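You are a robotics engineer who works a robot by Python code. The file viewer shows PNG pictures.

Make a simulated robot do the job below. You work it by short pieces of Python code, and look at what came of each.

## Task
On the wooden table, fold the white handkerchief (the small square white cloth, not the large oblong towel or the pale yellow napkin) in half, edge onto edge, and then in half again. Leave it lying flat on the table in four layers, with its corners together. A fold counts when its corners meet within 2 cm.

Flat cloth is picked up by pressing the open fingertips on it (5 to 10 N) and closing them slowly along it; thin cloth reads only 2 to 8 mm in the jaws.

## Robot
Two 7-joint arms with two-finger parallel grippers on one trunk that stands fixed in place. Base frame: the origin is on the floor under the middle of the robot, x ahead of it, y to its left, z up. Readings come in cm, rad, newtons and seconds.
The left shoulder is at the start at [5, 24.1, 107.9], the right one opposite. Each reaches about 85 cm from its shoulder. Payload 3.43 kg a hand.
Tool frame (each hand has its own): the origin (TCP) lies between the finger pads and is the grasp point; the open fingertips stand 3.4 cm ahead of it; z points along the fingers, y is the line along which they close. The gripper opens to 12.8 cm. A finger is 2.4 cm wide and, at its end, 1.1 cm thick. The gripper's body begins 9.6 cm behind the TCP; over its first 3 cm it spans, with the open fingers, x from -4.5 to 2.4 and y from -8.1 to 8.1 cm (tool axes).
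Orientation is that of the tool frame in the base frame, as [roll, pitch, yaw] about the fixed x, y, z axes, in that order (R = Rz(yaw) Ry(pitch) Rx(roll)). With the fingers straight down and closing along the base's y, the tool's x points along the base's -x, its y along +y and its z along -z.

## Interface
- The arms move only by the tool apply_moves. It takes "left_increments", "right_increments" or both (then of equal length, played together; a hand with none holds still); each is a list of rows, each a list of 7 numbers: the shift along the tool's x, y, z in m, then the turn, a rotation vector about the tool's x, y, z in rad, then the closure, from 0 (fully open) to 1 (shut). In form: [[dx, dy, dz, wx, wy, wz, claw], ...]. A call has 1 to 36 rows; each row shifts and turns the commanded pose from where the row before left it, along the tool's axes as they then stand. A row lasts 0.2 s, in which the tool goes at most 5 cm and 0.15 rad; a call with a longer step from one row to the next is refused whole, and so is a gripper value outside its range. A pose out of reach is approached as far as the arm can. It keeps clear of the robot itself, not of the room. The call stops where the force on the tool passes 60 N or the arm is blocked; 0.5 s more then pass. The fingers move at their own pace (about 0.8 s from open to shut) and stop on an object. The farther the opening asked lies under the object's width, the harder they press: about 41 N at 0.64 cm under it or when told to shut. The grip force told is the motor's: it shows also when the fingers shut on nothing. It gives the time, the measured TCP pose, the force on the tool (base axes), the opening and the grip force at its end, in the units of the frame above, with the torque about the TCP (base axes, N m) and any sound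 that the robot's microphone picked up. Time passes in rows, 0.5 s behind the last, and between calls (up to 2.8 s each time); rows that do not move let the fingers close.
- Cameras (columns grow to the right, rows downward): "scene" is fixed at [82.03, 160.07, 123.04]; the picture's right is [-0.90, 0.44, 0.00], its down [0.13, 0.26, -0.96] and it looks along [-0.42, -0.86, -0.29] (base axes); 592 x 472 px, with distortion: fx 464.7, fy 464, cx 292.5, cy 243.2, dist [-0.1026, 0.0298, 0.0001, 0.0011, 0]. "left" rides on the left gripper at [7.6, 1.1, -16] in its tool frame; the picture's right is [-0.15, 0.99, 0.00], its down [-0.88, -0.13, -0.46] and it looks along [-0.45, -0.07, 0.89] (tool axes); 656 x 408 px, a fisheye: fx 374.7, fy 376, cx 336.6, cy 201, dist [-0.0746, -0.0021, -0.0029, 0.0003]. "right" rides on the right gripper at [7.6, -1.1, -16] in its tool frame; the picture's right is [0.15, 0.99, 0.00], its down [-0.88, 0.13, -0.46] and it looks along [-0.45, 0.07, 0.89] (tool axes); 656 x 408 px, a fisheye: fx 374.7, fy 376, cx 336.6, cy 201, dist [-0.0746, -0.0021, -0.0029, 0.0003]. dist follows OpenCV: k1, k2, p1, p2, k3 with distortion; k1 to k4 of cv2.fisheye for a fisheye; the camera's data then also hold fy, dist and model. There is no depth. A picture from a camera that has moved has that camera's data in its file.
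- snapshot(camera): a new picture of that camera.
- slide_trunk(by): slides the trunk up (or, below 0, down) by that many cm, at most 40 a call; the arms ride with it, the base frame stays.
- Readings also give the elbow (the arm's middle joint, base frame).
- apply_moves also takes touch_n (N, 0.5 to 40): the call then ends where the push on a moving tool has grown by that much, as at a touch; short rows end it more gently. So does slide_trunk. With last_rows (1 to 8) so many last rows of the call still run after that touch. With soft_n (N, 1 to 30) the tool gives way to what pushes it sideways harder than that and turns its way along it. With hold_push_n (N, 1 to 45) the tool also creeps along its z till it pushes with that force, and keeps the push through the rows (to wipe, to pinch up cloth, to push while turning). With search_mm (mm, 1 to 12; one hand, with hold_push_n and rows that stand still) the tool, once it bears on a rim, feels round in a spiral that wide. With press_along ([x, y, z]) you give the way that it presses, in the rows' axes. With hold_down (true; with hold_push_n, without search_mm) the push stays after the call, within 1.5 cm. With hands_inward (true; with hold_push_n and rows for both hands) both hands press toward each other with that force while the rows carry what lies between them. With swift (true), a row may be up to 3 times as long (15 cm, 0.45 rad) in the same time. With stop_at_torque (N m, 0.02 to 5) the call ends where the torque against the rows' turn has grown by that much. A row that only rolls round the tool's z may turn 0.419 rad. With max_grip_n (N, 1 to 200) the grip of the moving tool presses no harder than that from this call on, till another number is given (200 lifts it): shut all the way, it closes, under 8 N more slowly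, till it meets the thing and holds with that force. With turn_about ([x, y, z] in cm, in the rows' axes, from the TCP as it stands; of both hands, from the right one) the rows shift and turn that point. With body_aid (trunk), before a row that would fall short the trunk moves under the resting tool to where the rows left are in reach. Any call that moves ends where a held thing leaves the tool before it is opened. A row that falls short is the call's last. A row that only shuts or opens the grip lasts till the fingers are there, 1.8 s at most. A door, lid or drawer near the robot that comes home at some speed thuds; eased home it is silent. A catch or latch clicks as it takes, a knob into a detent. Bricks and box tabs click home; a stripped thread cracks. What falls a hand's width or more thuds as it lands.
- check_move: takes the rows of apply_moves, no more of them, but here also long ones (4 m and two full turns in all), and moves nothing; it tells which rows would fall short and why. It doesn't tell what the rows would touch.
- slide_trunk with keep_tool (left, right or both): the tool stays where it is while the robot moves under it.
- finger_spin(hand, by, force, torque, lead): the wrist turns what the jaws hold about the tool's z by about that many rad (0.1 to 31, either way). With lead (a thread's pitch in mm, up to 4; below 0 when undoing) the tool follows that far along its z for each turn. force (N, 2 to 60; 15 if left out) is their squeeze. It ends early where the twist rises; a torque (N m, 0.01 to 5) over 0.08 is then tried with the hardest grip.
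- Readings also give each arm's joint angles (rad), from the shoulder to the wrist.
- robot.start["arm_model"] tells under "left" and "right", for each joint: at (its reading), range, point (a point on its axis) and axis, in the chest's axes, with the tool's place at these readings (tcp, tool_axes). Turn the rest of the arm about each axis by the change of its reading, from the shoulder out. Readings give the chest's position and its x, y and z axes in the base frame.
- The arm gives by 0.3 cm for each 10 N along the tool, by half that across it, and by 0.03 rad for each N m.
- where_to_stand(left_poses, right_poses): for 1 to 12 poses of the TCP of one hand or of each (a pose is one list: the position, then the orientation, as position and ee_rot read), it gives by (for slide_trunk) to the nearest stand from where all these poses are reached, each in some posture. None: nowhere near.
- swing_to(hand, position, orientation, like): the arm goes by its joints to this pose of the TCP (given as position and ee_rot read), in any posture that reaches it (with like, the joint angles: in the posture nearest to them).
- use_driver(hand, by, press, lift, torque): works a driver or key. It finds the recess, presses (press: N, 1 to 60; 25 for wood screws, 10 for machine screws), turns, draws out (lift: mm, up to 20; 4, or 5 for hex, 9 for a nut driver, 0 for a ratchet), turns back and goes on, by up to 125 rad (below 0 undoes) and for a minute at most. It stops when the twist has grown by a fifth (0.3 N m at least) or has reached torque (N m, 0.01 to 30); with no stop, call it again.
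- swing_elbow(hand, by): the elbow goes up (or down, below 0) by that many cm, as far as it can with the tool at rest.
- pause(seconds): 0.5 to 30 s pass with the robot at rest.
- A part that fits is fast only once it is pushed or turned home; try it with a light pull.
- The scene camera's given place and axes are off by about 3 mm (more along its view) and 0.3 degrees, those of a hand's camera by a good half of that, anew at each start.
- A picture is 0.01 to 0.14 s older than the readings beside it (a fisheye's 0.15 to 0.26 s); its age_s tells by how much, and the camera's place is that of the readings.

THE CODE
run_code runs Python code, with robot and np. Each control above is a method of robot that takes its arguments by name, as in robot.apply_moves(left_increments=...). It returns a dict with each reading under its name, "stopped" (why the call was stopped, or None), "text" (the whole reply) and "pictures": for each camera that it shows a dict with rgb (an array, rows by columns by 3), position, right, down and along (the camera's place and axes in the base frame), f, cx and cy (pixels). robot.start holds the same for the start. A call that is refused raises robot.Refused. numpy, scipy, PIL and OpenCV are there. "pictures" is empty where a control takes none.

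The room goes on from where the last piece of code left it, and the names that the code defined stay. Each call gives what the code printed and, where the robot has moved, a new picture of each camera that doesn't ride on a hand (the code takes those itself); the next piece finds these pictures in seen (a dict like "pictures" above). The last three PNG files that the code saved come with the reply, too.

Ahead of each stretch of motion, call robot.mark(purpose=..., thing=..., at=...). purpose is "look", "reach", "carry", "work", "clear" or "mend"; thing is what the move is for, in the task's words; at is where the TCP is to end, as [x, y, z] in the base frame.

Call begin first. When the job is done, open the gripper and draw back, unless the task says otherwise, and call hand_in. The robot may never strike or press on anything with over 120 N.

Request:
begin()

```text
The code runs in /workdir/runs/start0.
clock: 0.0
left_position: [24.15, 36.7, 108.02]
left_ee_rot: [3.141, 0.001, 3.14]
left_wrist_force: [0.6, -0.9, 0.4]
left_torque: [0.0, -0.02, 0.01]
left_width: 12.8
left_grip_force: 0.1
left_joint angles: [0.492, 2.072, 0.152, 2.129, 2.339, -1.845, 0.578]
left_elbow: [-0.42, 51.26, 122.06]
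right_position: [37.27, 0.16, 107.51]
right_ee_rot: [3.141, 0.0, 3.141]
right_wrist_force: [0.1, 0.0, -0.3]
right_torque: [0.03, 0.01, 0.04]
right_width: 12.8
right_grip_force: 0.0
right_joint angles: [1.97, 0.175, -1.292, 1.539, -1.164, 1.909, -1.649]
right_elbow: [33.17, -27.59, 120.3]
trunk travel left (down, up): [-25.0, 15.1]
chest position: [0.04, 0.02, 107.85]
chest axes: [[1.0, -0.0002, 0.0], [0.0002, 1.0, 0.0], [0.0, 0.0, 1.0]]
at 0 s; pictures: scene
```

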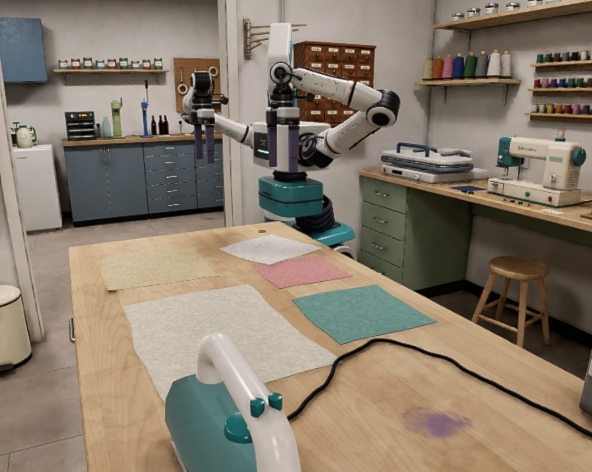

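```python
import cv2, json
from PIL import Image
print(robot.start.keys())
for k,v in robot.start.items():
    if k not in ('pictures','text'): print(k, v)
P={}
for c in ['scene','left','right']:
    r=robot.snapshot(camera=c)
    p=r['pictures'][c]; P[c]=p
    print(c,{k:v for k,v in p.items() if k!='rgb'})
    im=Image.fromarray(p['rgb']); im=im.resize((im.width*2,im.height*2),Image.LANCZOS); im.save(f'{c}0.png')
```

```text
dict_keys(['stopped', 'text', 'clock', 'left_position', 'left_ee_rot', 'left_wrist_force', 'left_torque', 'left_width', 'left_grip_force', 'left_joint angles', 'left_elbow', 'right_position', 'right_ee_rot', 'right_wrist_force', 'right_torque', 'right_width', 'right_grip_force', 'right_joint angles', 'right_elbow', 'trunk travel left (down, up)', 'chest position', 'chest axes', 'pictures', 'arm_model'])
stopped None
clock 0.0
left_position [24.15, 36.7, 108.02]
left_ee_rot [3.141, 0.001, 3.14]
left_wrist_force [0.6, -0.9, 0.4]
left_torque [0.0, -0.02, 0.01]
left_width 12.8
left_grip_force 0.1
left_joint angles [0.492, 2.072, 0.152, 2.129, 2.339, -1.845, 0.578]
left_elbow [-0.42, 51.26, 122.06]
right_position [37.27, 0.16, 107.51]
right_ee_rot [3.141, 0.0, 3.141]
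right_wrist_force [0.1, 0.0, -0.3]
right_torque [0.03, 0.01, 0.04]
right_width 12.8
right_grip_force 0.0
right_joint angles [1.97, 0.175, -1.292, 1.539, -1.164, 1.909, -1.649]
right_elbow [33.17, -27.59, 120.3]
trunk travel left (down, up) [-25.0, 15.1]
chest position [0.04, 0.02, 107.85]
chest axes [[1.0, -0.0002, 0.0], [0.0002, 1.0, 0.0], [0.0, 0.0, 1.0]]
arm_model {'left': {'at': [0.49201, 2.07223, 0.15184, 2.12913, 2.33822, -1.84446, 0.57858], 'range': [[-1.15192, 2.96706], [-0.40143, 2.56563], [-2.56563, 2.56563], [0.03491, 2.51327], [-2.86234, 2.86234], [-2.00713, 2.00713], [-3.00197, 3.00197]], 'point': [[5.0, 17.68, 0.0], [5.0, 24.12, 0.0], [2.89, 32.27, 3.94], [-0.42, 51.15, 14.3], [7.79, 47.51, 18.24], [24.23, 36.78, 23.76], [24.24, 36.78, 18.26]], 'axis': [[0.0, -1.0, 0.0], [0.8814, 0.0, 0.4724], [0.2271, -0.8769, -0.4237], [0.5427, 0.4751, -0.6926], [-0.8061, 0.5263, -0.2707], [-0.5466, -0.8374, -0.0004], [-0.0006, -0.0002, 1.0]], 'slides': [False, False, False, False, False, False, False], 'tcp': [24.25, 36.78, 0.16], 'tool_axes': [[-1.0, -0.0003, -0.0006], [-0.0003, 1.0, 0.0002], [0.0006, 0.0002, -1.0]]}, 'right': {'at': [1.97083, 0.17436, -1.29085, 1.53938, -1.16361, 1.90904, -1.64934], 'range': [[-1.15192, 2.96706], [-0.40143, 2.56563], [-2.56563, 2.56563], [0.03491, 2.51327], [-2.86234, 2.86234], [-2.00713, 2.00713], [-3.00197, 3.00197]], 'point': [[5.0, -17.67, 0.0], [5.0, -24.11, 0.0], [13.44, -25.73, 3.57], [33.21, -27.6, 12.53], [35.74, -18.98, 16.46], [37.25, 0.21, 23.22], [37.25, 0.21, 17.72]], 'axis': [[0.0, -1.0, 0.0], [0.3895, 0.0, -0.921], [0.9071, -0.1736, 0.3836], [-0.4185, -0.2721, 0.8665], [0.0744, 0.9406, 0.3313], [-0.9969, 0.0788, 0.0003], [-0.0003, -0.0005, -1.0]], 'slides': [False, False, False, False, False, False, False], 'tcp': [37.25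, 0.2, -0.38], 'tool_axes': [[-1.0, 0.0002, 0.0003], [0.0002, 1.0, -0.0005], [-0.0003, -0.0005, -1.0]]}}
scene {'position': array([ 82.03, 160.07, 123.04]), 'right': array([-0.8971,  0.4418,  0.    ]), 'down': array([ 0.1264,  0.2567, -0.9582]), 'along': array([-0.4234, -0.8596, -0.2862]), 'f': 464.7, 'cx': 292.5, 'cy': 243.2, 'fy': 464.0, 'dist': array([-1.026e-01,  2.980e-02,  1.000e-04,  1.100e-03,  0.000e+00]), 'model': 'radial', 'age_s': 0.046}
left {'position': array([ 16.69,  37.9 , 123.89]), 'right': array([ 1.443e-01,  9.895e-01, -4.000e-04]), 'down': array([ 0.8804, -0.1281,  0.4565]), 'along': array([ 0.4517, -0.0662, -0.8897]), 'f': 374.7, 'cx': 336.6, 'cy': 201.0, 'fy': 376.0, 'dist': array([-0.0746, -0.0021, -0.0029,  0.0003]), 'model': 'fisheye', 'age_s': 0.156}
right {'position': array([ 29.52,  -0.94, 123.57]), 'right': array([-0.1473,  0.9891, -0.0023]), 'down': array([0.8812, 0.1323, 0.4539]), 'along': array([ 0.4492,  0.0649, -0.8911]), 'f': 374.7, 'cx': 336.6, 'cy': 201.0, 'fy': 376.0, 'dist': array([-0.0746, -0.0021, -0.0029,  0.0003]), 'model': 'fisheye', 'age_s': 0.174}
at 0 s; pictures: scene0.png, left0.png, right0.png
```

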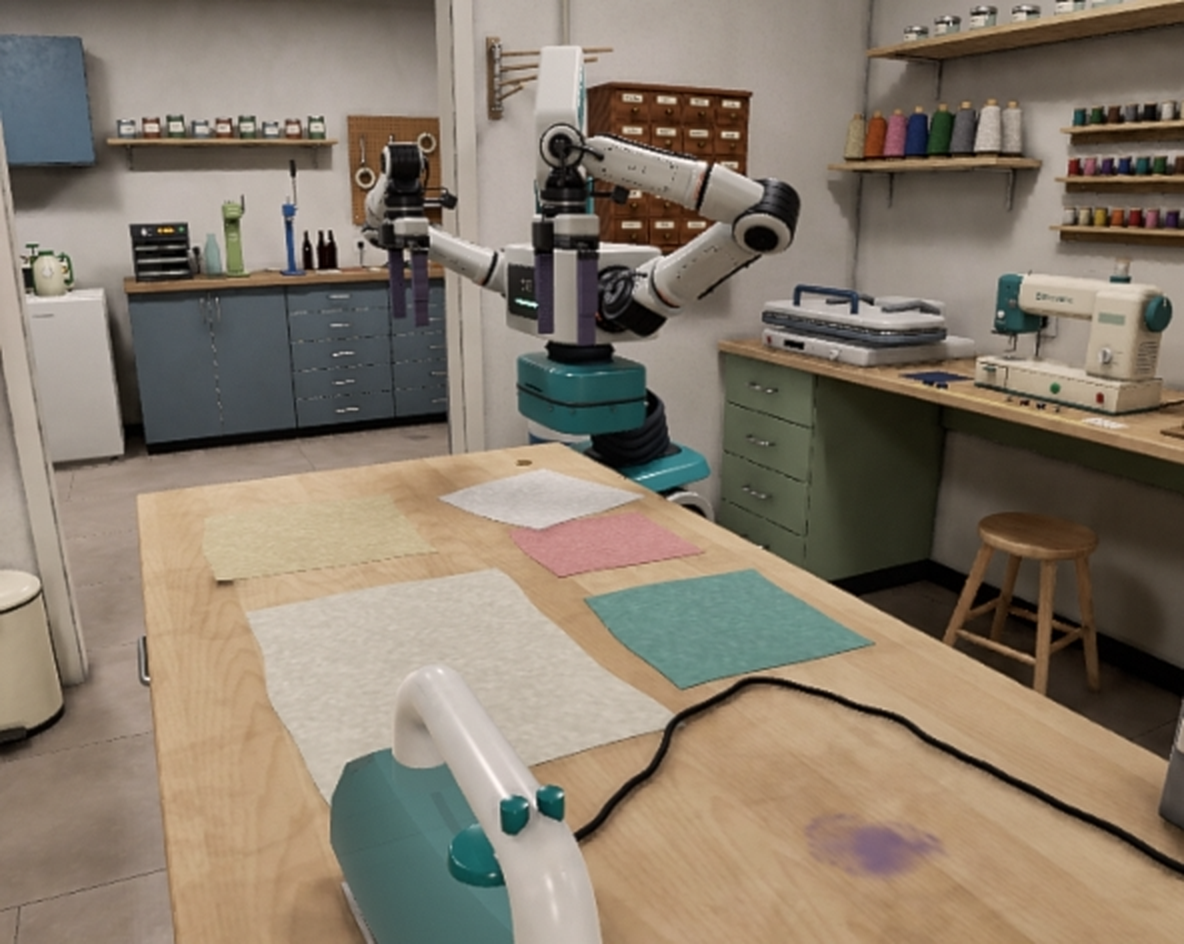

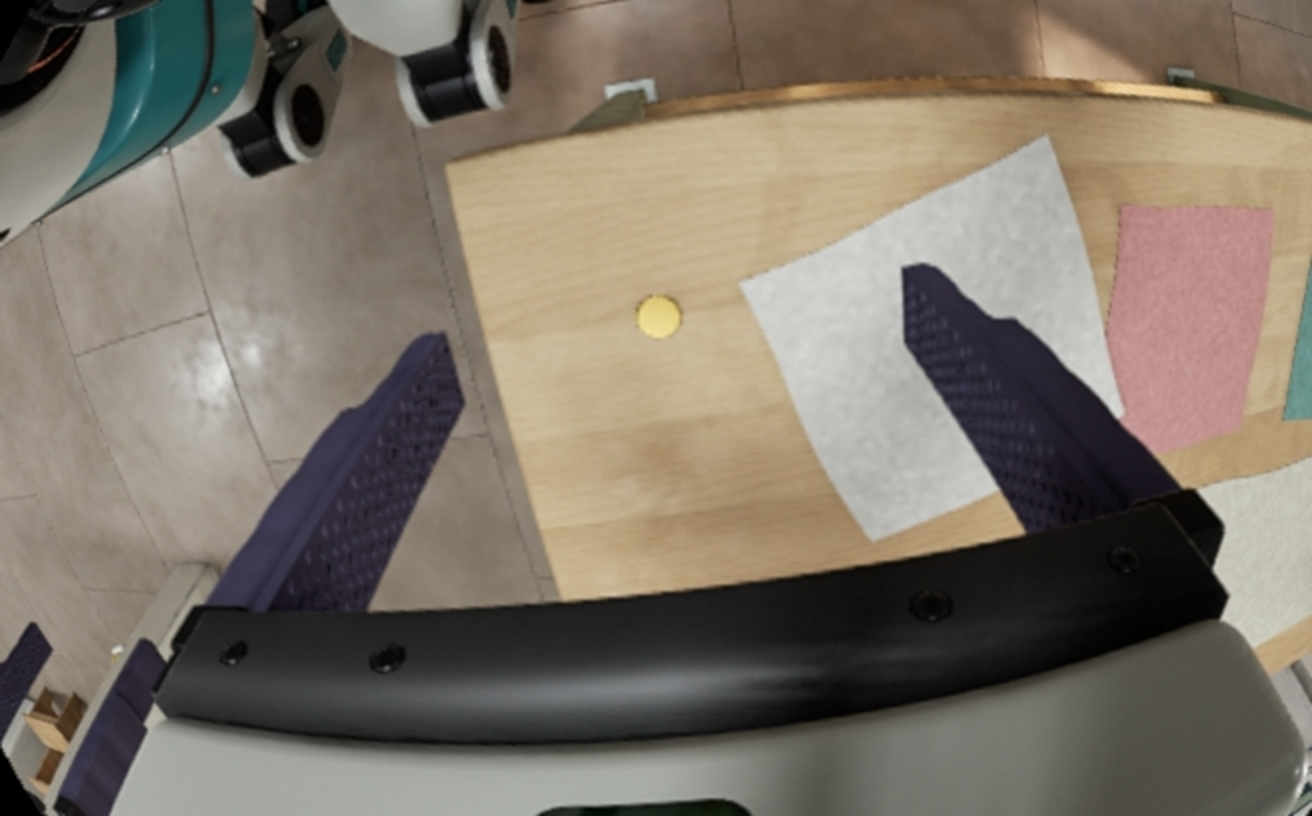

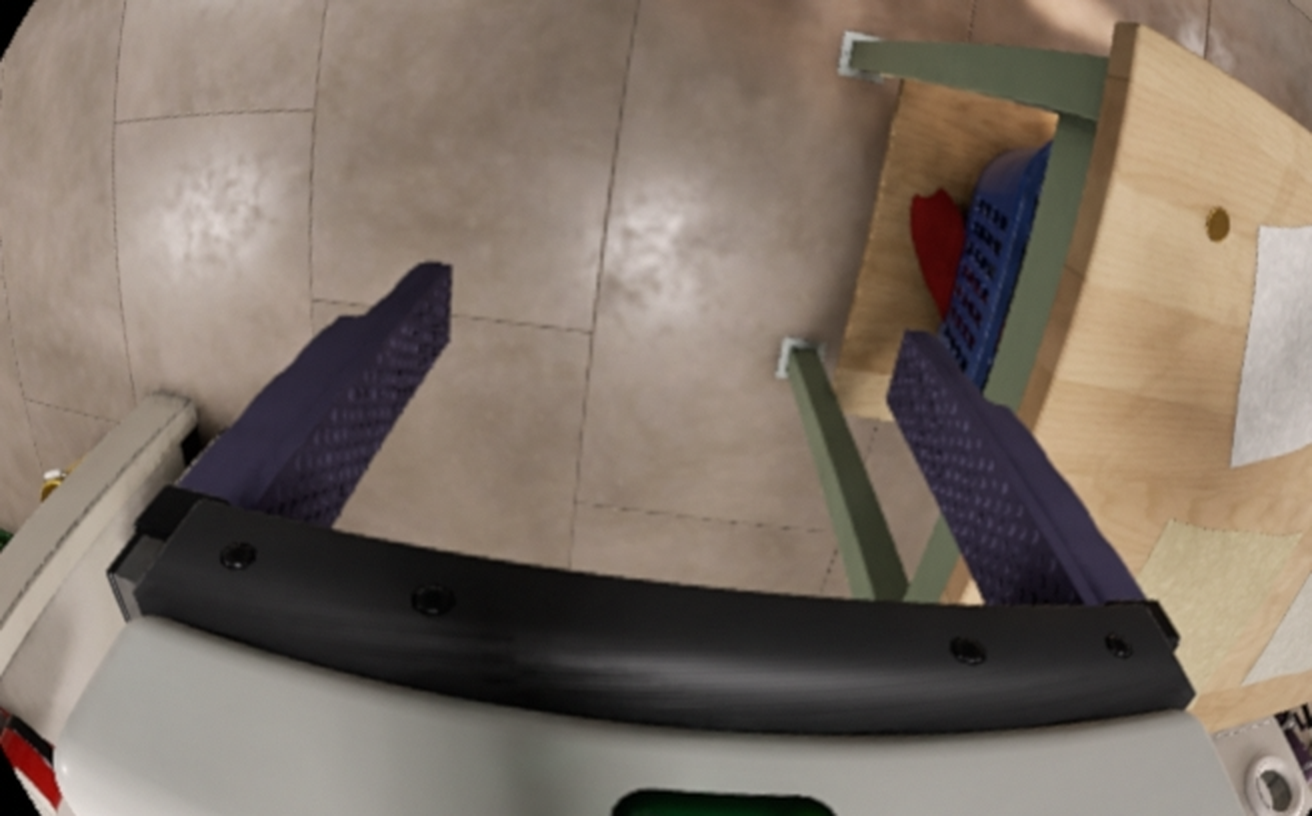

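```python
def ray(p,u,v):
    K=np.array([[p['f'],0,p['cx']],[0,p['fy'],p['cy']],[0,0,1.]])
    pt=np.array([[[u,v]]],float)
    if p['model']=='fisheye': n=cv2.fisheye.undistortPoints(pt,K,np.array(p['dist'],float).reshape(4,1))[0,0]
    else: n=cv2.undistortPoints(pt,K,np.array(p['dist'],float))[0,0]
    d=n[0]*np.array(p['right'])+n[1]*np.array(p['down'])+np.array(p['along'])
    return np.array(p['position'],float),d/np.linalg.norm(d)
def onz(p,u,v,z):
    o,d=ray(p,u,v); return o+d*(z-o[2])/d[2]
def proj(p,X):
    X=np.atleast_2d(np.array(X,float))-np.array(p['position'])
    C=np.stack([X@p['right'],X@p['down'],X@p['along']],-1)
    K=np.array([[p['f'],0,p['cx']],[0,p['fy'],p['cy']],[0,0,1.]])
    if p['model']=='fisheye':
        r=np.hypot(C[:,0],C[:,1]); th=np.arctan2(r,C[:,2]); k=p['dist']
        td=th*(1+k[0]*th**2+k[1]*th**4+k[2]*th**6+k[3]*th**8)
        s=td/np.maximum(r,1e-9)
        return np.stack([p['f']*C[:,0]*s+p['cx'],p['fy']*C[:,1]*s+p['cy']],-1)
    return cv2.projectPoints(C.reshape(-1,1,3),np.zeros(3),np.zeros(3),K,np.array(p['dist'],float))[0][:,0]
def tri(obs):
    A=np.zeros((3,3));b=np.zeros(3);R=[]
    for p,u,v in obs:
        o,d=ray(p,u,v);M=np.eye(3)-np.outer(d,d);A+=M;b+=M@o;R.append((o,M))
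    X=np.linalg.solve(A,b)
    return X,[round(float(np.linalg.norm(M@(X-o))),2) for o,M in R]
def crop(p,box,s,name):
    im=Image.fromarray(p['rgb']).crop(box); im=im.resize((im.width*s,im.height*s),Image.BICUBIC); im.save(name)
def topview(p,z,xr,yr,s=20,name=None,grid=5,marks=()):
    # picture: up=+x, left=+y
    xs=np.arange(xr[1],xr[0],-1/s); ys=np.arange(yr[1],yr[0],-1/s)
    Xg,Yg=np.meshgrid(xs,ys,indexing='ij')
    pts=np.stack([Xg.ravel(),Yg.ravel(),np.full(Xg.size,z)],-1)
    uv=proj(p,pts).reshape(*Xg.shape,2).astype(np.float32)
    im=cv2.remap(p['rgb'],uv[...,0],uv[...,1],cv2.INTER_CUBIC)
    raw=im.copy()
    if grid:
        ov=im.copy()
        for x in range(int(np.ceil(xr[0]/grid)*grid),int(xr[1])+1,grid):
            r=int(round((xr[1]-x)*s)); cv2.line(ov,(0,r),(im.shape[1],r),(0,0,255),1); cv2.putText(im,f'x{x}',(2,r-2),0,0.45,(255,0,0),1); cv2.putText(ov,f'x{x}',(2,r-2),0,0.45,(255,0,0),1)
        for y in range(int(np.ceil(yr[0]/grid)*grid),int(yr[1])+1,grid):
            c=int(round((yr[1]-y)*s)); cv2.line(ov,(c,0),(c,im.shape[0]),(0,0,255),1); cv2.putText(im,f'y{y}',(c+2,12),0,0.45,(255,0,0),1); cv2.putText(ov,f'y{y}',(c+2,12),0,0.45,(255,0,0),1)
        im=cv2.addWeighted(im,0.7,ov,0.3,0)
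    for m in marks:
        cv2.circle(im,(int(round((yr[1]-m[1])*s)),int(round((xr[1]-m[0])*s))),4,(255,0,0),1)
    if name: Image.fromarray(im).save(name)
    return raw
S,L,Rr=P['scene'],P['left'],P['right']
print('button',tri([(S,262,231.2),(L,329.3,158),(Rr,608.4,111.7)]))
print('c near',tri([(S,271.5,234.3),(L,369.5,142),(Rr,629.3,113.3)]))
print('c 2',tri([(S,219.5,248.7),(L,436.3,270.3),(Rr,615.5,232.7)]))
print('c 3',tri([(S,321,247.7),(L,523,67.3)]))
print('c 4',tri([(S,269.5,264),(L,562,206.5)]))
print('table corner',tri([(S,278.5,221.5),(L,223,81),(Rr,568.5,11.5)]))
crop(S,(200,210,370,300),7,'a.png'); crop(L,(350,50,656,290),4,'b.png')
```

```text
button (array([30.44701095, 34.89779715, 86.38084314]), [0.18, 0.2, 0.26])
c near (array([29.27055069, 39.40662163, 86.44484076]), [0.19, 0.14, 0.22])
c 2 (array([47.48841408, 46.36413664, 86.39648092]), [0.13, 0.17, 0.24])
c 3 (array([22.65878006, 57.55382517, 86.52350561]), [0.38, 0.38])
c 4 (array([40.84535591, 64.61531715, 86.83674047]), [0.21, 0.21])
table corner (array([20.28398913, 24.99291856, 86.02127137]), [0.34, 0.31, 0.27])
at 0 s; pictures: a.png, b.png
```

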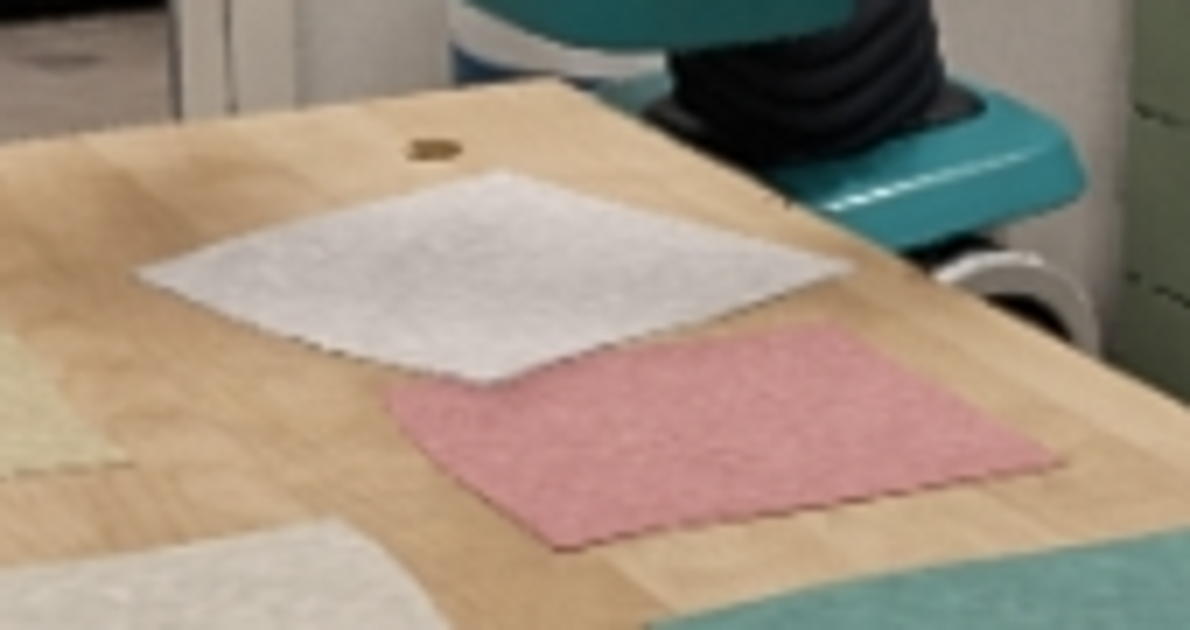

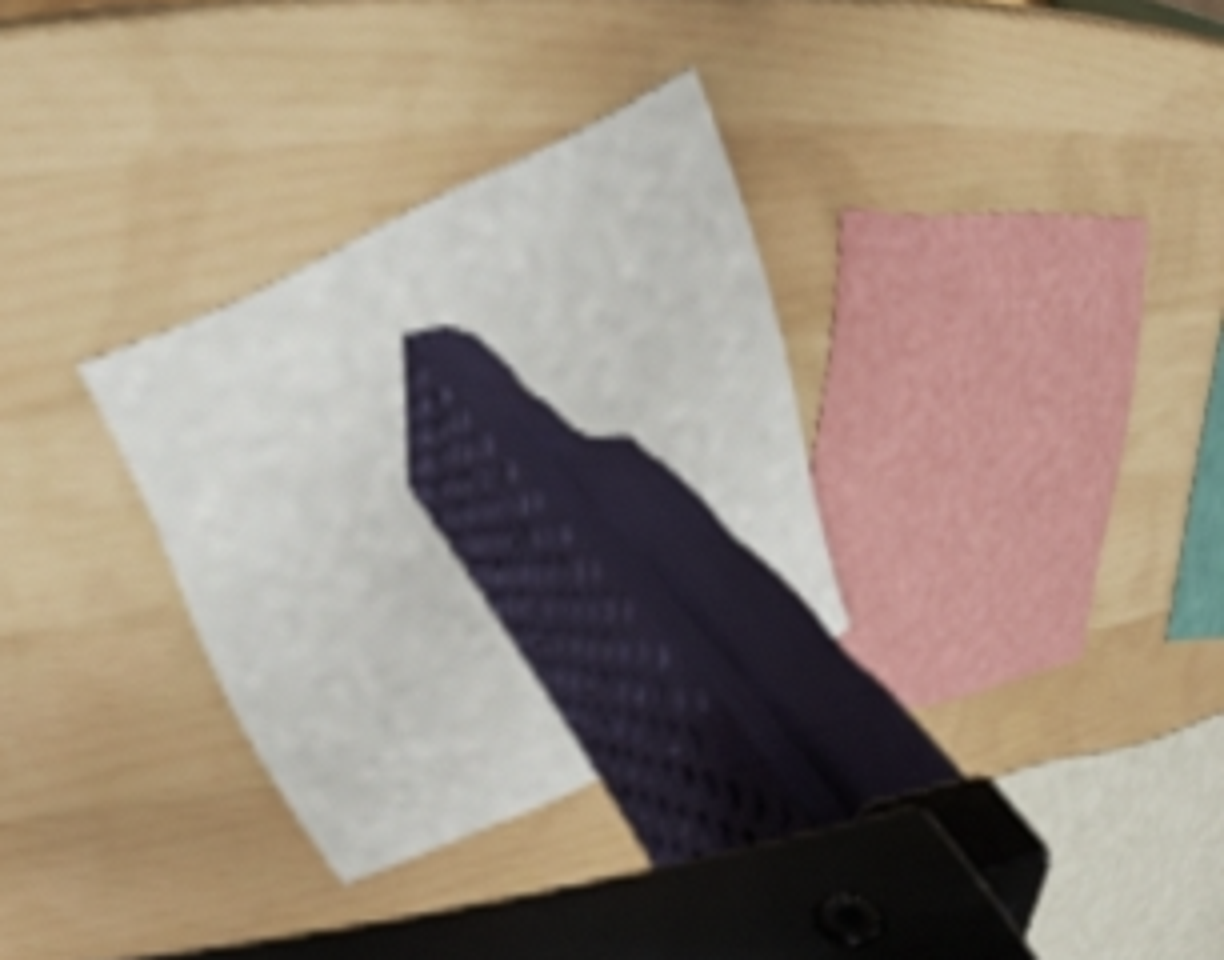

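```python
ZT=86.3
topview(L,ZT,(15,60),(22,85),s=18,name='a.png')
topview(S,ZT,(15,90),(22,125),s=11,name='b.png')
for n,uv in dict(A=(369.6,141.8),B=(436.5,270.5),C=(562,206.5),D=(523.3,67)).items():
    print(n,onz(L,*uv,86.4))
```

```text
A [29.31243755 39.55782087 86.4       ]
B [47.65566291 46.5473064  86.4       ]
C [40.91256068 64.99306321 86.4       ]
D [22.31869895 57.85995522 86.4       ]
at 0 s; pictures: a.png, b.png
```

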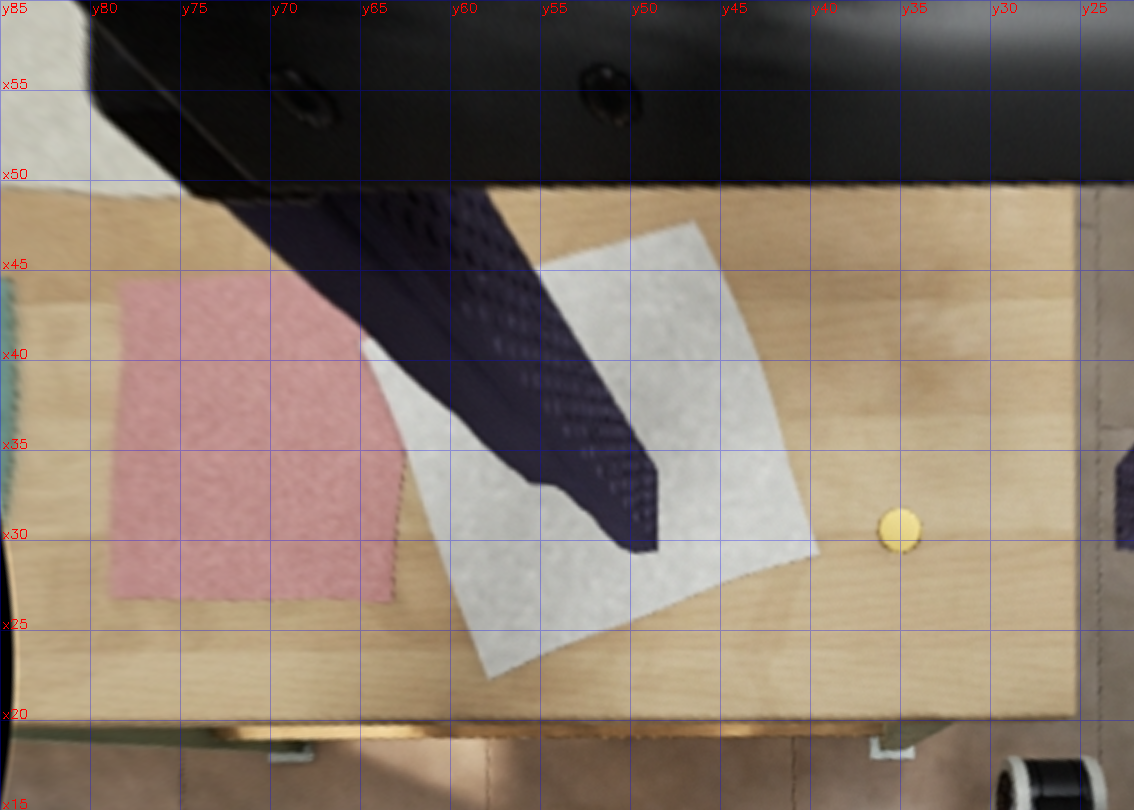

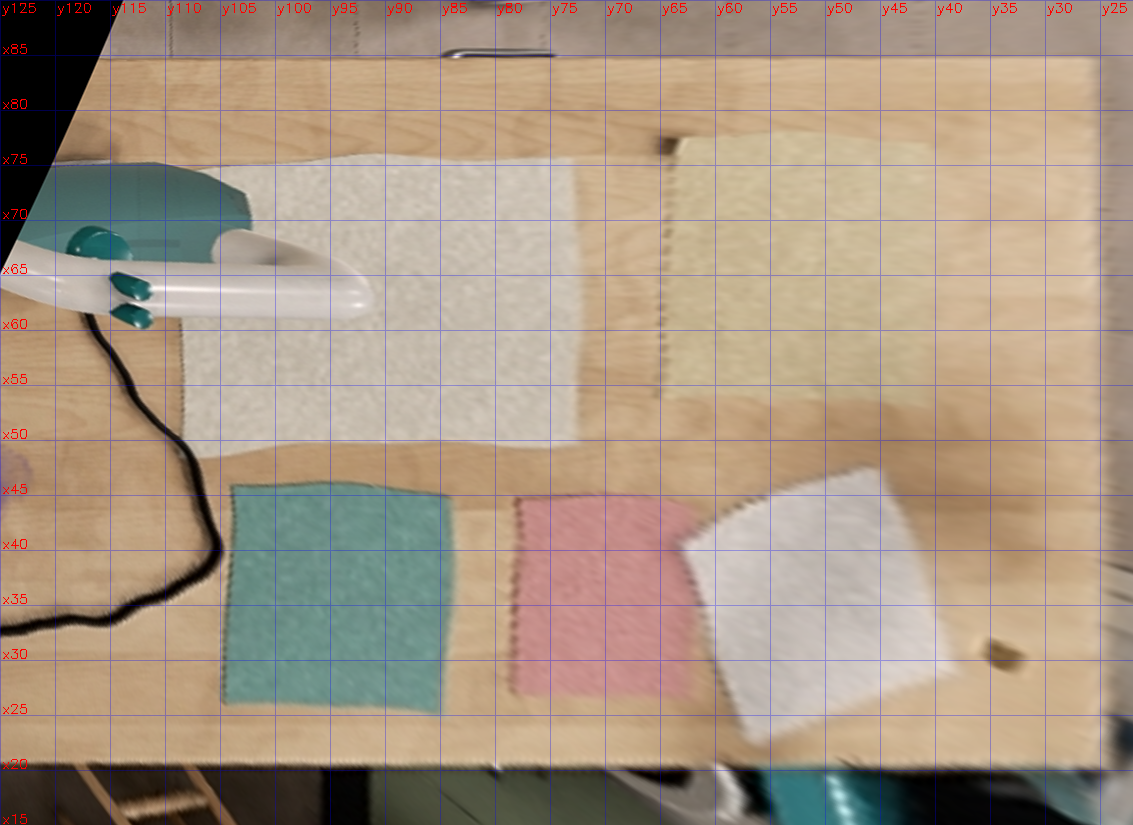

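```python
from scipy.spatial.transform import Rotation as Rot
A=np.array([29.3,39.5]);B=np.array([47.6,46.5]);C=np.array([40.9,64.8]);D=np.array([22.4,57.8])
u=((B-A)+(C-D))/2; v=((D-A)+(C-B))/2
print(np.linalg.norm(u),np.linalg.norm(v),np.degrees(np.arctan2(u[1],u[0])),np.degrees(np.arctan2(v[1],v[0])))
u/=np.linalg.norm(u); v/=np.linalg.norm(v)
topview(L,86.4,(20,50),(36,68),s=36,name='a.png',grid=0)
def Rdown(ydir,lean=0,pitch=0):
    # tool y along ydir (horizontal), fingers down; lean = turn about tool x, pitch = turn about tool y
    y=np.array([ydir[0],ydir[1],0.]); y/=np.linalg.norm(y); z=np.array([0,0,-1.]); x=np.cross(y,z)
    return np.stack([x,y,z],1)@Rot.from_rotvec([lean,0,0]).as_matrix()@Rot.from_rotvec([0,pitch,0]).as_matrix()
def rpy(R): return Rot.from_matrix(R).as_euler('xyz').tolist()
for nm,pt in dict(A=A+1.5*u+1.5*v,B=B-1.5*u+1.5*v,D=D+1.5*u-1.5*v).items():
    for tl in [0,20,35,50,60]:
        R=Rdown(-u,0,0)
        # tilt so that fingers point toward +v
        R=Rot.from_rotvec(np.radians(tl)*np.array([u[0],u[1],0])).as_matrix()@R
        tip=np.array([*pt,86.4]); tcp=tip-3.4*R[:,2]
        try:
            r=robot.where_to_stand(right_poses=[[*tcp,*rpy(R)]]); print(nm,tl,r['text'][:150].replace('\n',' | '))
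        except robot.Refused as e: print(nm,tl,e)
```

```text
19.68654362756449 19.522551062809388 20.828555790206835 110.38429579541872
A 0 by: None
A 20 by: None
A 35 by: None
A 50 by: None
A 60 by: None
B 0 by: None
B 20 by: None
B 35 by: None
B 50 by: None
B 60 by: None
D 0 by: None
D 20 by: None
D 35 by: None
D 50 by: None
D 60 by: None
at 0 s; pictures: scene, a.png
```

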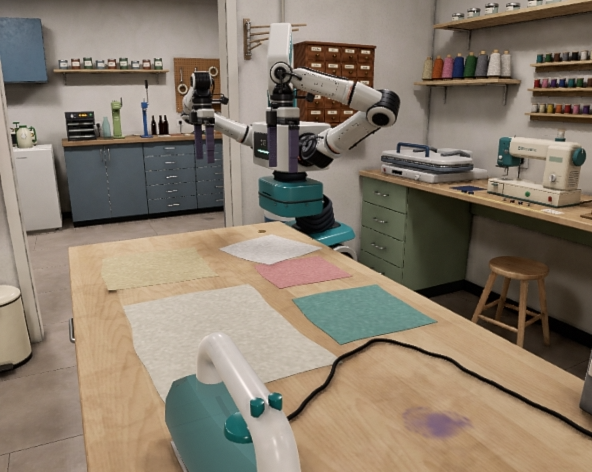

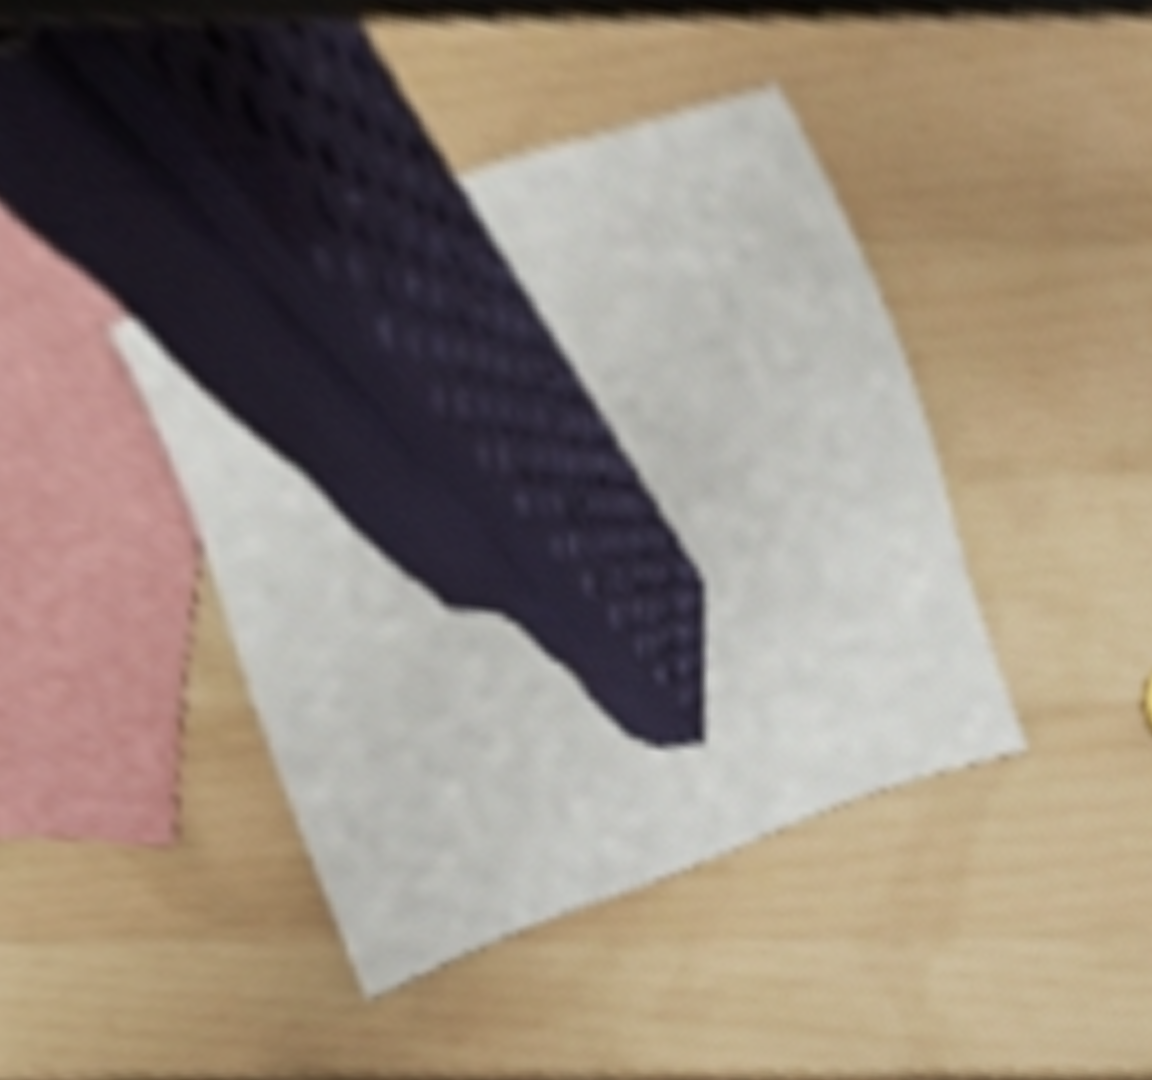

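```python
from scipy.spatial.transform import Slerp
st=dict(robot.start)
def pose(r=None):
    r=r or st
    return np.array(r['left_position'],float),Rot.from_euler('xyz',r['left_ee_rot']).as_matrix()
def claw(w): return float(np.clip(1-w/12.8,0,1))
def rows_from(p0,R0,wps):
    rows=[]
    for p,R,c in wps:
        d=R0.T@(np.array(p)-p0)/100; w=Rot.from_matrix(R0.T@R).as_rotvec()
        rows.append([*map(float,d),*map(float,w),float(c)]); p0=np.array(p,float);R0=R
    return rows
def ease(n):
    t=np.arange(1,n+1)/n; return 0.5*t+0.5*(3*t*t-2*t**3)
def line(p0,R0,c0,p1,R1,c1,n):
    sl=Slerp([0,1],Rot.from_matrix([R0,R1]))
    return [(p0+(np.array(p1)-p0)*s,sl(min(s,1)).as_matrix(),c0+(c1-c0)*s) for s in ease(n)]
def show(r):
    for k in ['stopped','clock','left_position','left_ee_rot','left_wrist_force','left_torque','left_width','left_grip_force','left_joint angles','left_elbow','chest position']:
        print(k,r.get(k),end='; ')
    print()
def go(wps,**kw):
    global st
    r=robot.apply_moves(left_increments=rows_from(*pose(),wps),**kw); st=r; show(r); return r
def snap(c):
    return robot.snapshot(camera=c)['pictures'][c]
def save(p,name,s=2):
    im=Image.fromarray(p['rgb']); im.resize((im.width*s,im.height*s),Image.LANCZOS).save(name)
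u3=np.array([*u,0]);v3=np.array([*v,0]);z3=np.array([0,0,1.])
E=(C+D)/2; F=(A+B)/2
R1=Rdown(v)
pin=np.array([*(E-2.5*v),ZT+3.4])
print(pin,R1)
for sgn in (1,-1):
    Rl=Rdown(v,sgn*0.8); print(sgn,Rl[:,2])
p0,R0=pose()
wps=[(pin+3*z3,R1,claw(3.5)),(pin,R1,claw(3.5))]
for th,a,h in [(0.2,3,5),(0.4,8,8),(0.6,13,6),(0.8,17,1.5)]:
    R=Rot.from_rotvec(th*u3).as_matrix()@R1
    tip=np.array([*(E-(2.5+a)*v),ZT+h]); wps.append((tip-3.4*R[:,2],R,1)); print(R[:,2])
print(robot.check_move(left_increments=rows_from(p0,R0,wps))['text'])
```

```text
[32.52078784 58.95655626 89.7       ] [[-0.93737749 -0.34831513  0.        ]
 [-0.34831513  0.93737749  0.        ]
 [ 0.          0.         -1.        ]]
1 [ 0.24986598 -0.67243346 -0.69670671]
-1 [-0.24986598  0.67243346 -0.69670671]
[-0.07064142  0.18568601 -0.98006658]
[-0.13846658  0.3639693  -0.92106099]
[-0.20077152  0.52774228 -0.82533561]
[-0.25507233  0.67047585 -0.69670671]
every row is in reach
at 0 s; pictures: scene
```

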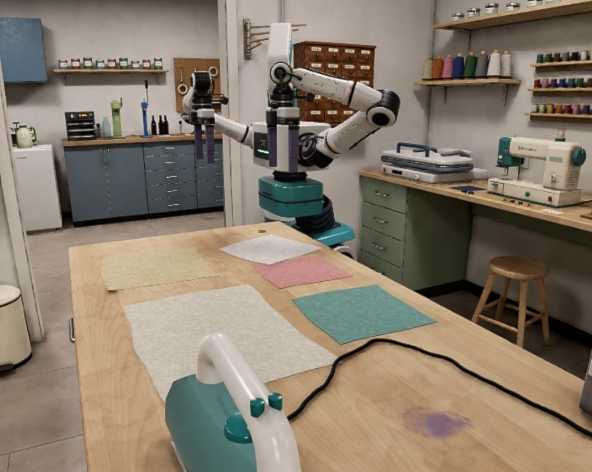

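```python
robot.mark(purpose='reach',thing='white handkerchief',at=[round(float(x),1) for x in pin])
p0,R0=pose()
r=go(line(p0,R0,0,pin+2.5*z3,R1,claw(3.6),11))
L1=snap('left'); save(L1,'a.png'); topview(L1,86.4,(18,52),(38,72),s=30,name='b.png')
```

```text
stopped None; clock 2.8; left_position [32.38, 59.06, 92.44]; left_ee_rot [-3.141, 0.001, -2.785]; left_wrist_force [-0.3, -0.5, -0.9]; left_torque [0.02, 0.0, 0.01]; left_width 3.57; left_grip_force 0.1; left_joint angles [0.49, 1.861, -0.504, 1.611, 1.826, -1.564, 0.255]; left_elbow [2.94, 53.92, 115.55]; chest position [0.04, 0.01, 107.82];
at 3 s; pictures: scene, a.png, b.png
```

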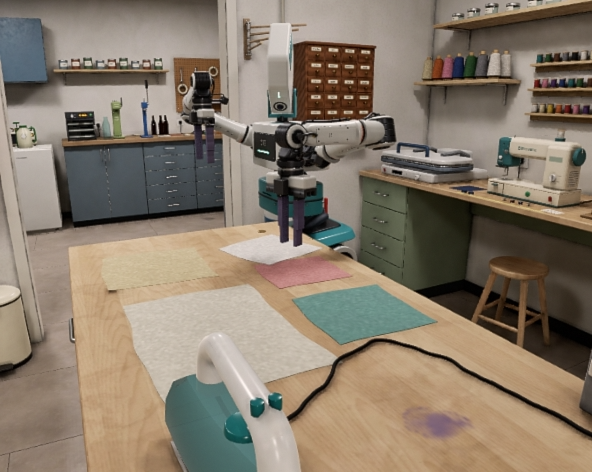

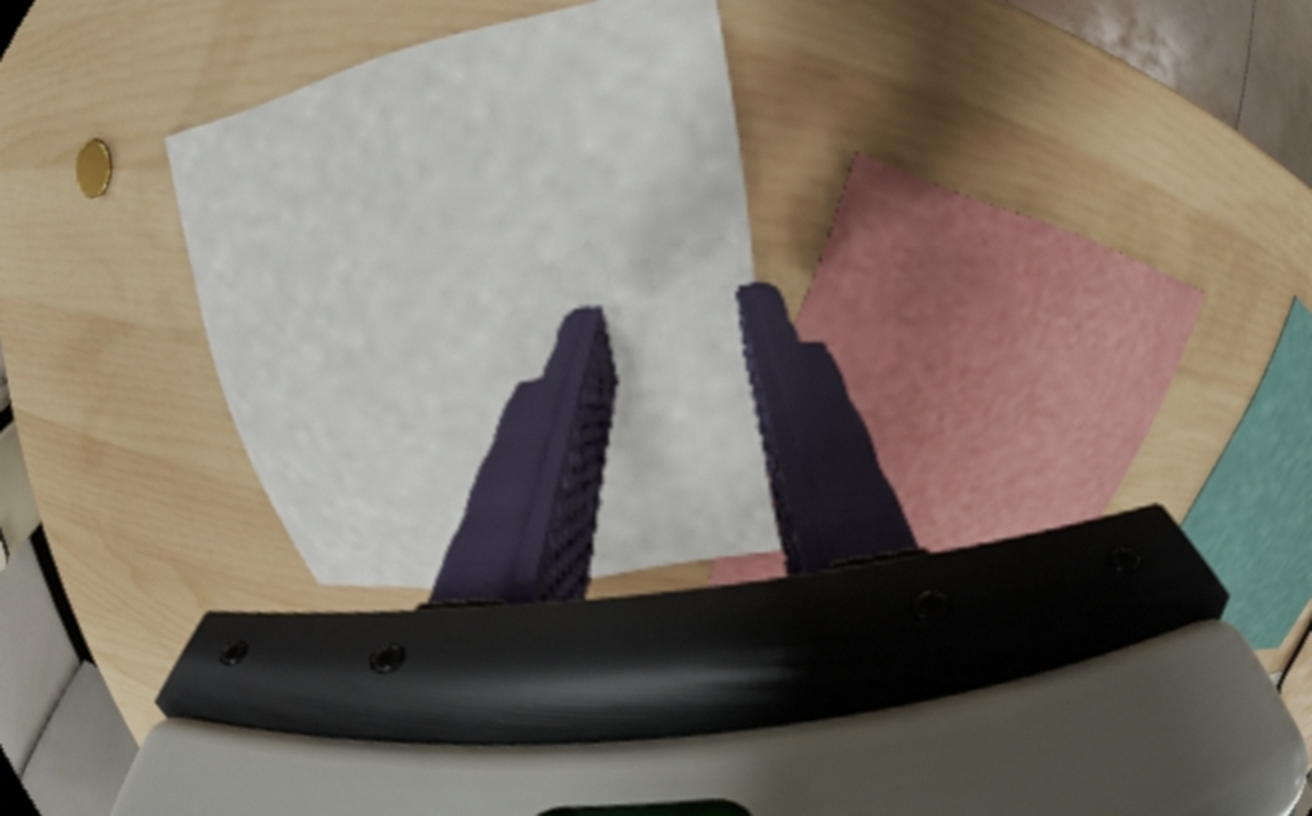

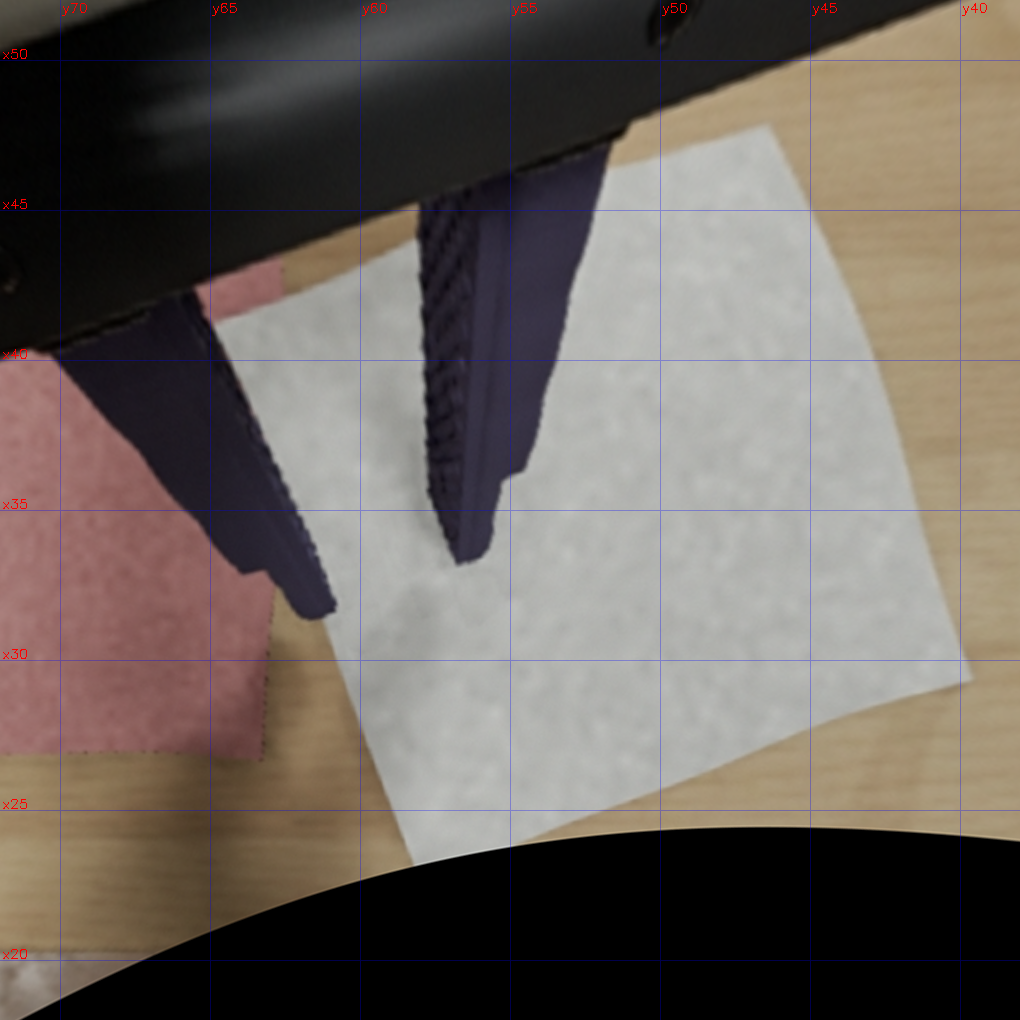

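```python
from scipy.ndimage import map_coordinates, gaussian_filter1d
def trace(p,P0,P1,z=86.4,half=1.2,step=0.1):
    # edge between white cloth (inside) and wood, by saturation
    img=p['rgb'].astype(float); f=(img[...,0]-img[...,2])
    d=(P1-P0); Ln=np.linalg.norm(d); d=d/Ln; n=np.array([-d[1],d[0]])
    out=[]
    ts=np.arange(-half,half,0.01)
    for s in np.arange(0.2,Ln-0.1,step):
        pts=P0+s*d+ts[:,None]*n
        uv=proj(p,np.c_[pts,np.full(len(ts),z)])
        if uv[:,1].min()<0: continue
        g=map_coordinates(f,[uv[:,1],uv[:,0]],order=1)
        gg=np.abs(gaussian_filter1d(g,8,order=1)); k=gg.argmax()
        out.append((s,ts[k]))
    return np.array(out)
im=np.full((600,1100,3),255,np.uint8)
for i,(P0,P1) in enumerate([(A,B),(A,D),(D,C)]):
    t=trace(L1,P0,P1)
    for s,o in t: cv2.circle(im,(int(50+s*50),int(100+200*i-o*150)),2,(0,0,0),-1)
for s in range(21): cv2.line(im,(50+s*50,0),(50+s*50,600),(200,200,255),1)
Image.fromarray(im).save('a.png')
for n,uv in dict(A=(82.7,69),B=(159,291.5)).items(): print(n,onz(L1,*uv,86.4))
print(tri([(L1,82.7,69),(L,369.6,141.8)]),tri([(L1,159,291.5),(L,436.5,270.5)]),tri([(L1,47,84),(L,329.3,158)]))
p,R=pose()
mk=[p+R@np.array([a,b,3.4]) for a in (-1.2,1.2) for b in (-2.9,-1.8,1.8,2.9)]
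img=cv2.resize(L1['rgb'],None,fx=3,fy=3,interpolation=cv2.INTER_CUBIC)
for q in proj(L1,mk): cv2.circle(img,(int(q[0]*3+1),int(q[1]*3+1)),3,(0,255,0),-1)
for q in proj(L1,[[m[0],m[1],86.4] for m in mk]): cv2.circle(img,(int(q[0]*3+1),int(q[1]*3+1)),3,(255,0,0),-1)
Image.fromarray(img[250:750,700:1400]).save('b.png')
```

```text
A [29.40146193 39.67378602 86.4       ]
B [47.83716981 46.41296033 86.4       ]
(array([29.39980865, 39.56026254, 86.24323998]), [0.03, 0.03]) (array([47.55456466, 46.51968738, 86.60148882]), [0.05, 0.05]) (array([30.67499921, 35.05342076, 86.12454703]), [0.05, 0.05])
at 3 s; pictures: a.png, b.png
```

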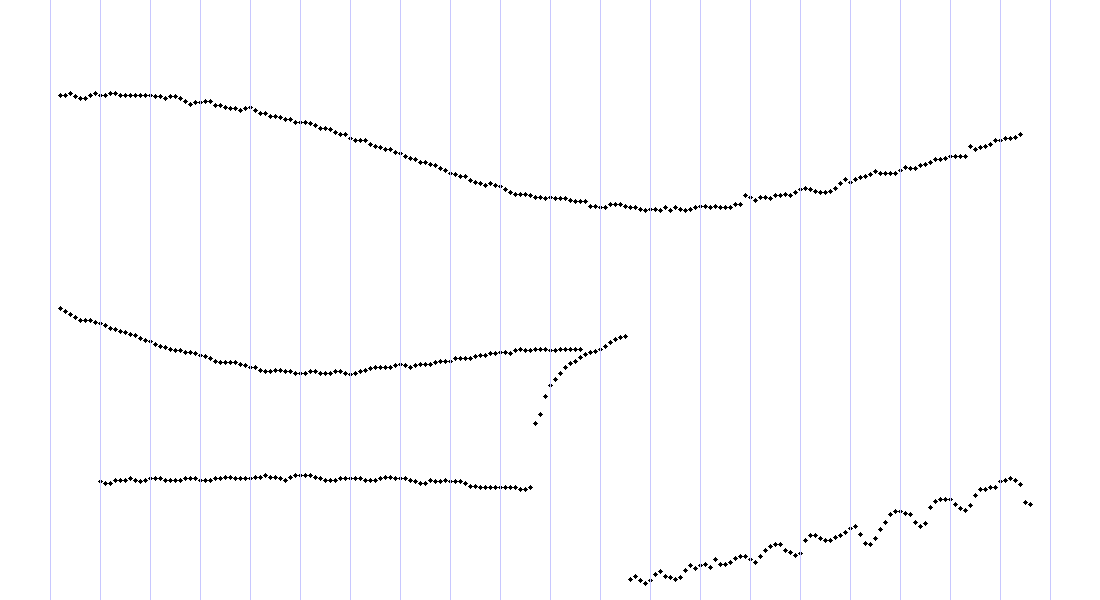

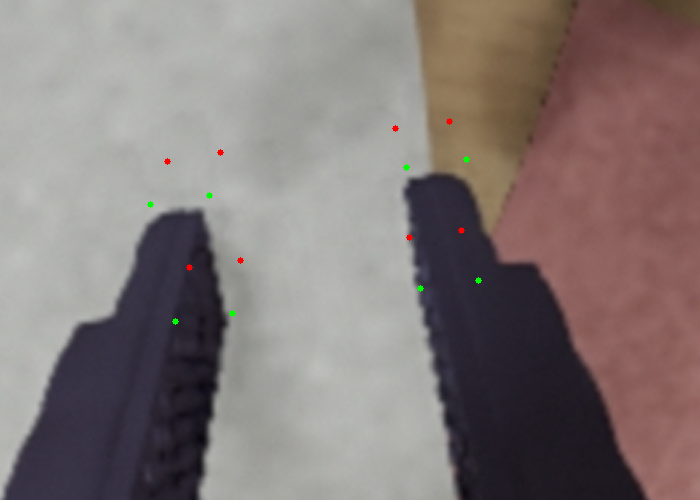

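```python
p0,R0=pose()
tgt=np.array([*(E-2.6*v),88.9])
wps=[(np.array([tgt[0],tgt[1],z]),R1,claw(3.6)) for z in (91.6,90.9,90.5,90.2,89.95,89.7,89.45,89.2,88.95)]
r=go(wps,touch_n=3)
print(r['text'])
L2=snap('left'); save(L2,'a.png')
```

```text
stopped stopped in row 8 (left hand): the force on the tool changed by as much as was asked; the commanded pose now lies on the row's line, as far along as the tool got; clock 5.0; left_position [32.79, 58.88, 89.65]; left_ee_rot [-3.141, 0.003, -2.787]; left_wrist_force [0.3, 0.3, 0.8]; left_torque [0.04, 0.05, 0.03]; left_width 3.57; left_grip_force 0.1; left_joint angles [0.485, 1.841, -0.565, 1.628, 1.805, -1.494, 0.267]; left_elbow [2.98, 54.2, 115.23]; chest position [0.04, 0.01, 107.82]; 
clock: 5.0
left_position: [32.79, 58.88, 89.65]
left_ee_rot: [-3.141, 0.003, -2.787]
left_wrist_force: [0.3, 0.3, 0.8]
left_torque: [0.04, 0.05, 0.03]
left_width: 3.57
left_grip_force: 0.1
left_joint angles: [0.485, 1.841, -0.565, 1.628, 1.805, -1.494, 0.267]
left_elbow: [2.98, 54.2, 115.23]
right_position: [37.26, 0.15, 107.51]
right_ee_rot: [3.141, 0.0, 3.141]
right_wrist_force: [0.4, -0.2, -0.1]
right_torque: [0.0, 0.0, 0.0]
right_width: 12.8
right_grip_force: 0.1
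right_joint angles: [1.97, 0.175, -1.29, 1.539, -1.164, 1.909, -1.649]
right_elbow: [33.17, -27.59, 120.3]
left joints allow a turn about the tool's z of: [3.142, -2.793]
trunk travel left (down, up): [-25.0, 15.1]
chest position: [0.04, 0.01, 107.82]
chest axes: [[1.0, 0.0, 0.0001], [0.0, 1.0, 0.0001], [-0.0001, -0.0001, 1.0]]
stopped in row 8 (left hand): the force on the tool changed by as much as was asked; the commanded pose now lies on the row's line, as far along as the tool got
at 5 s; pictures: scene, a.png
```

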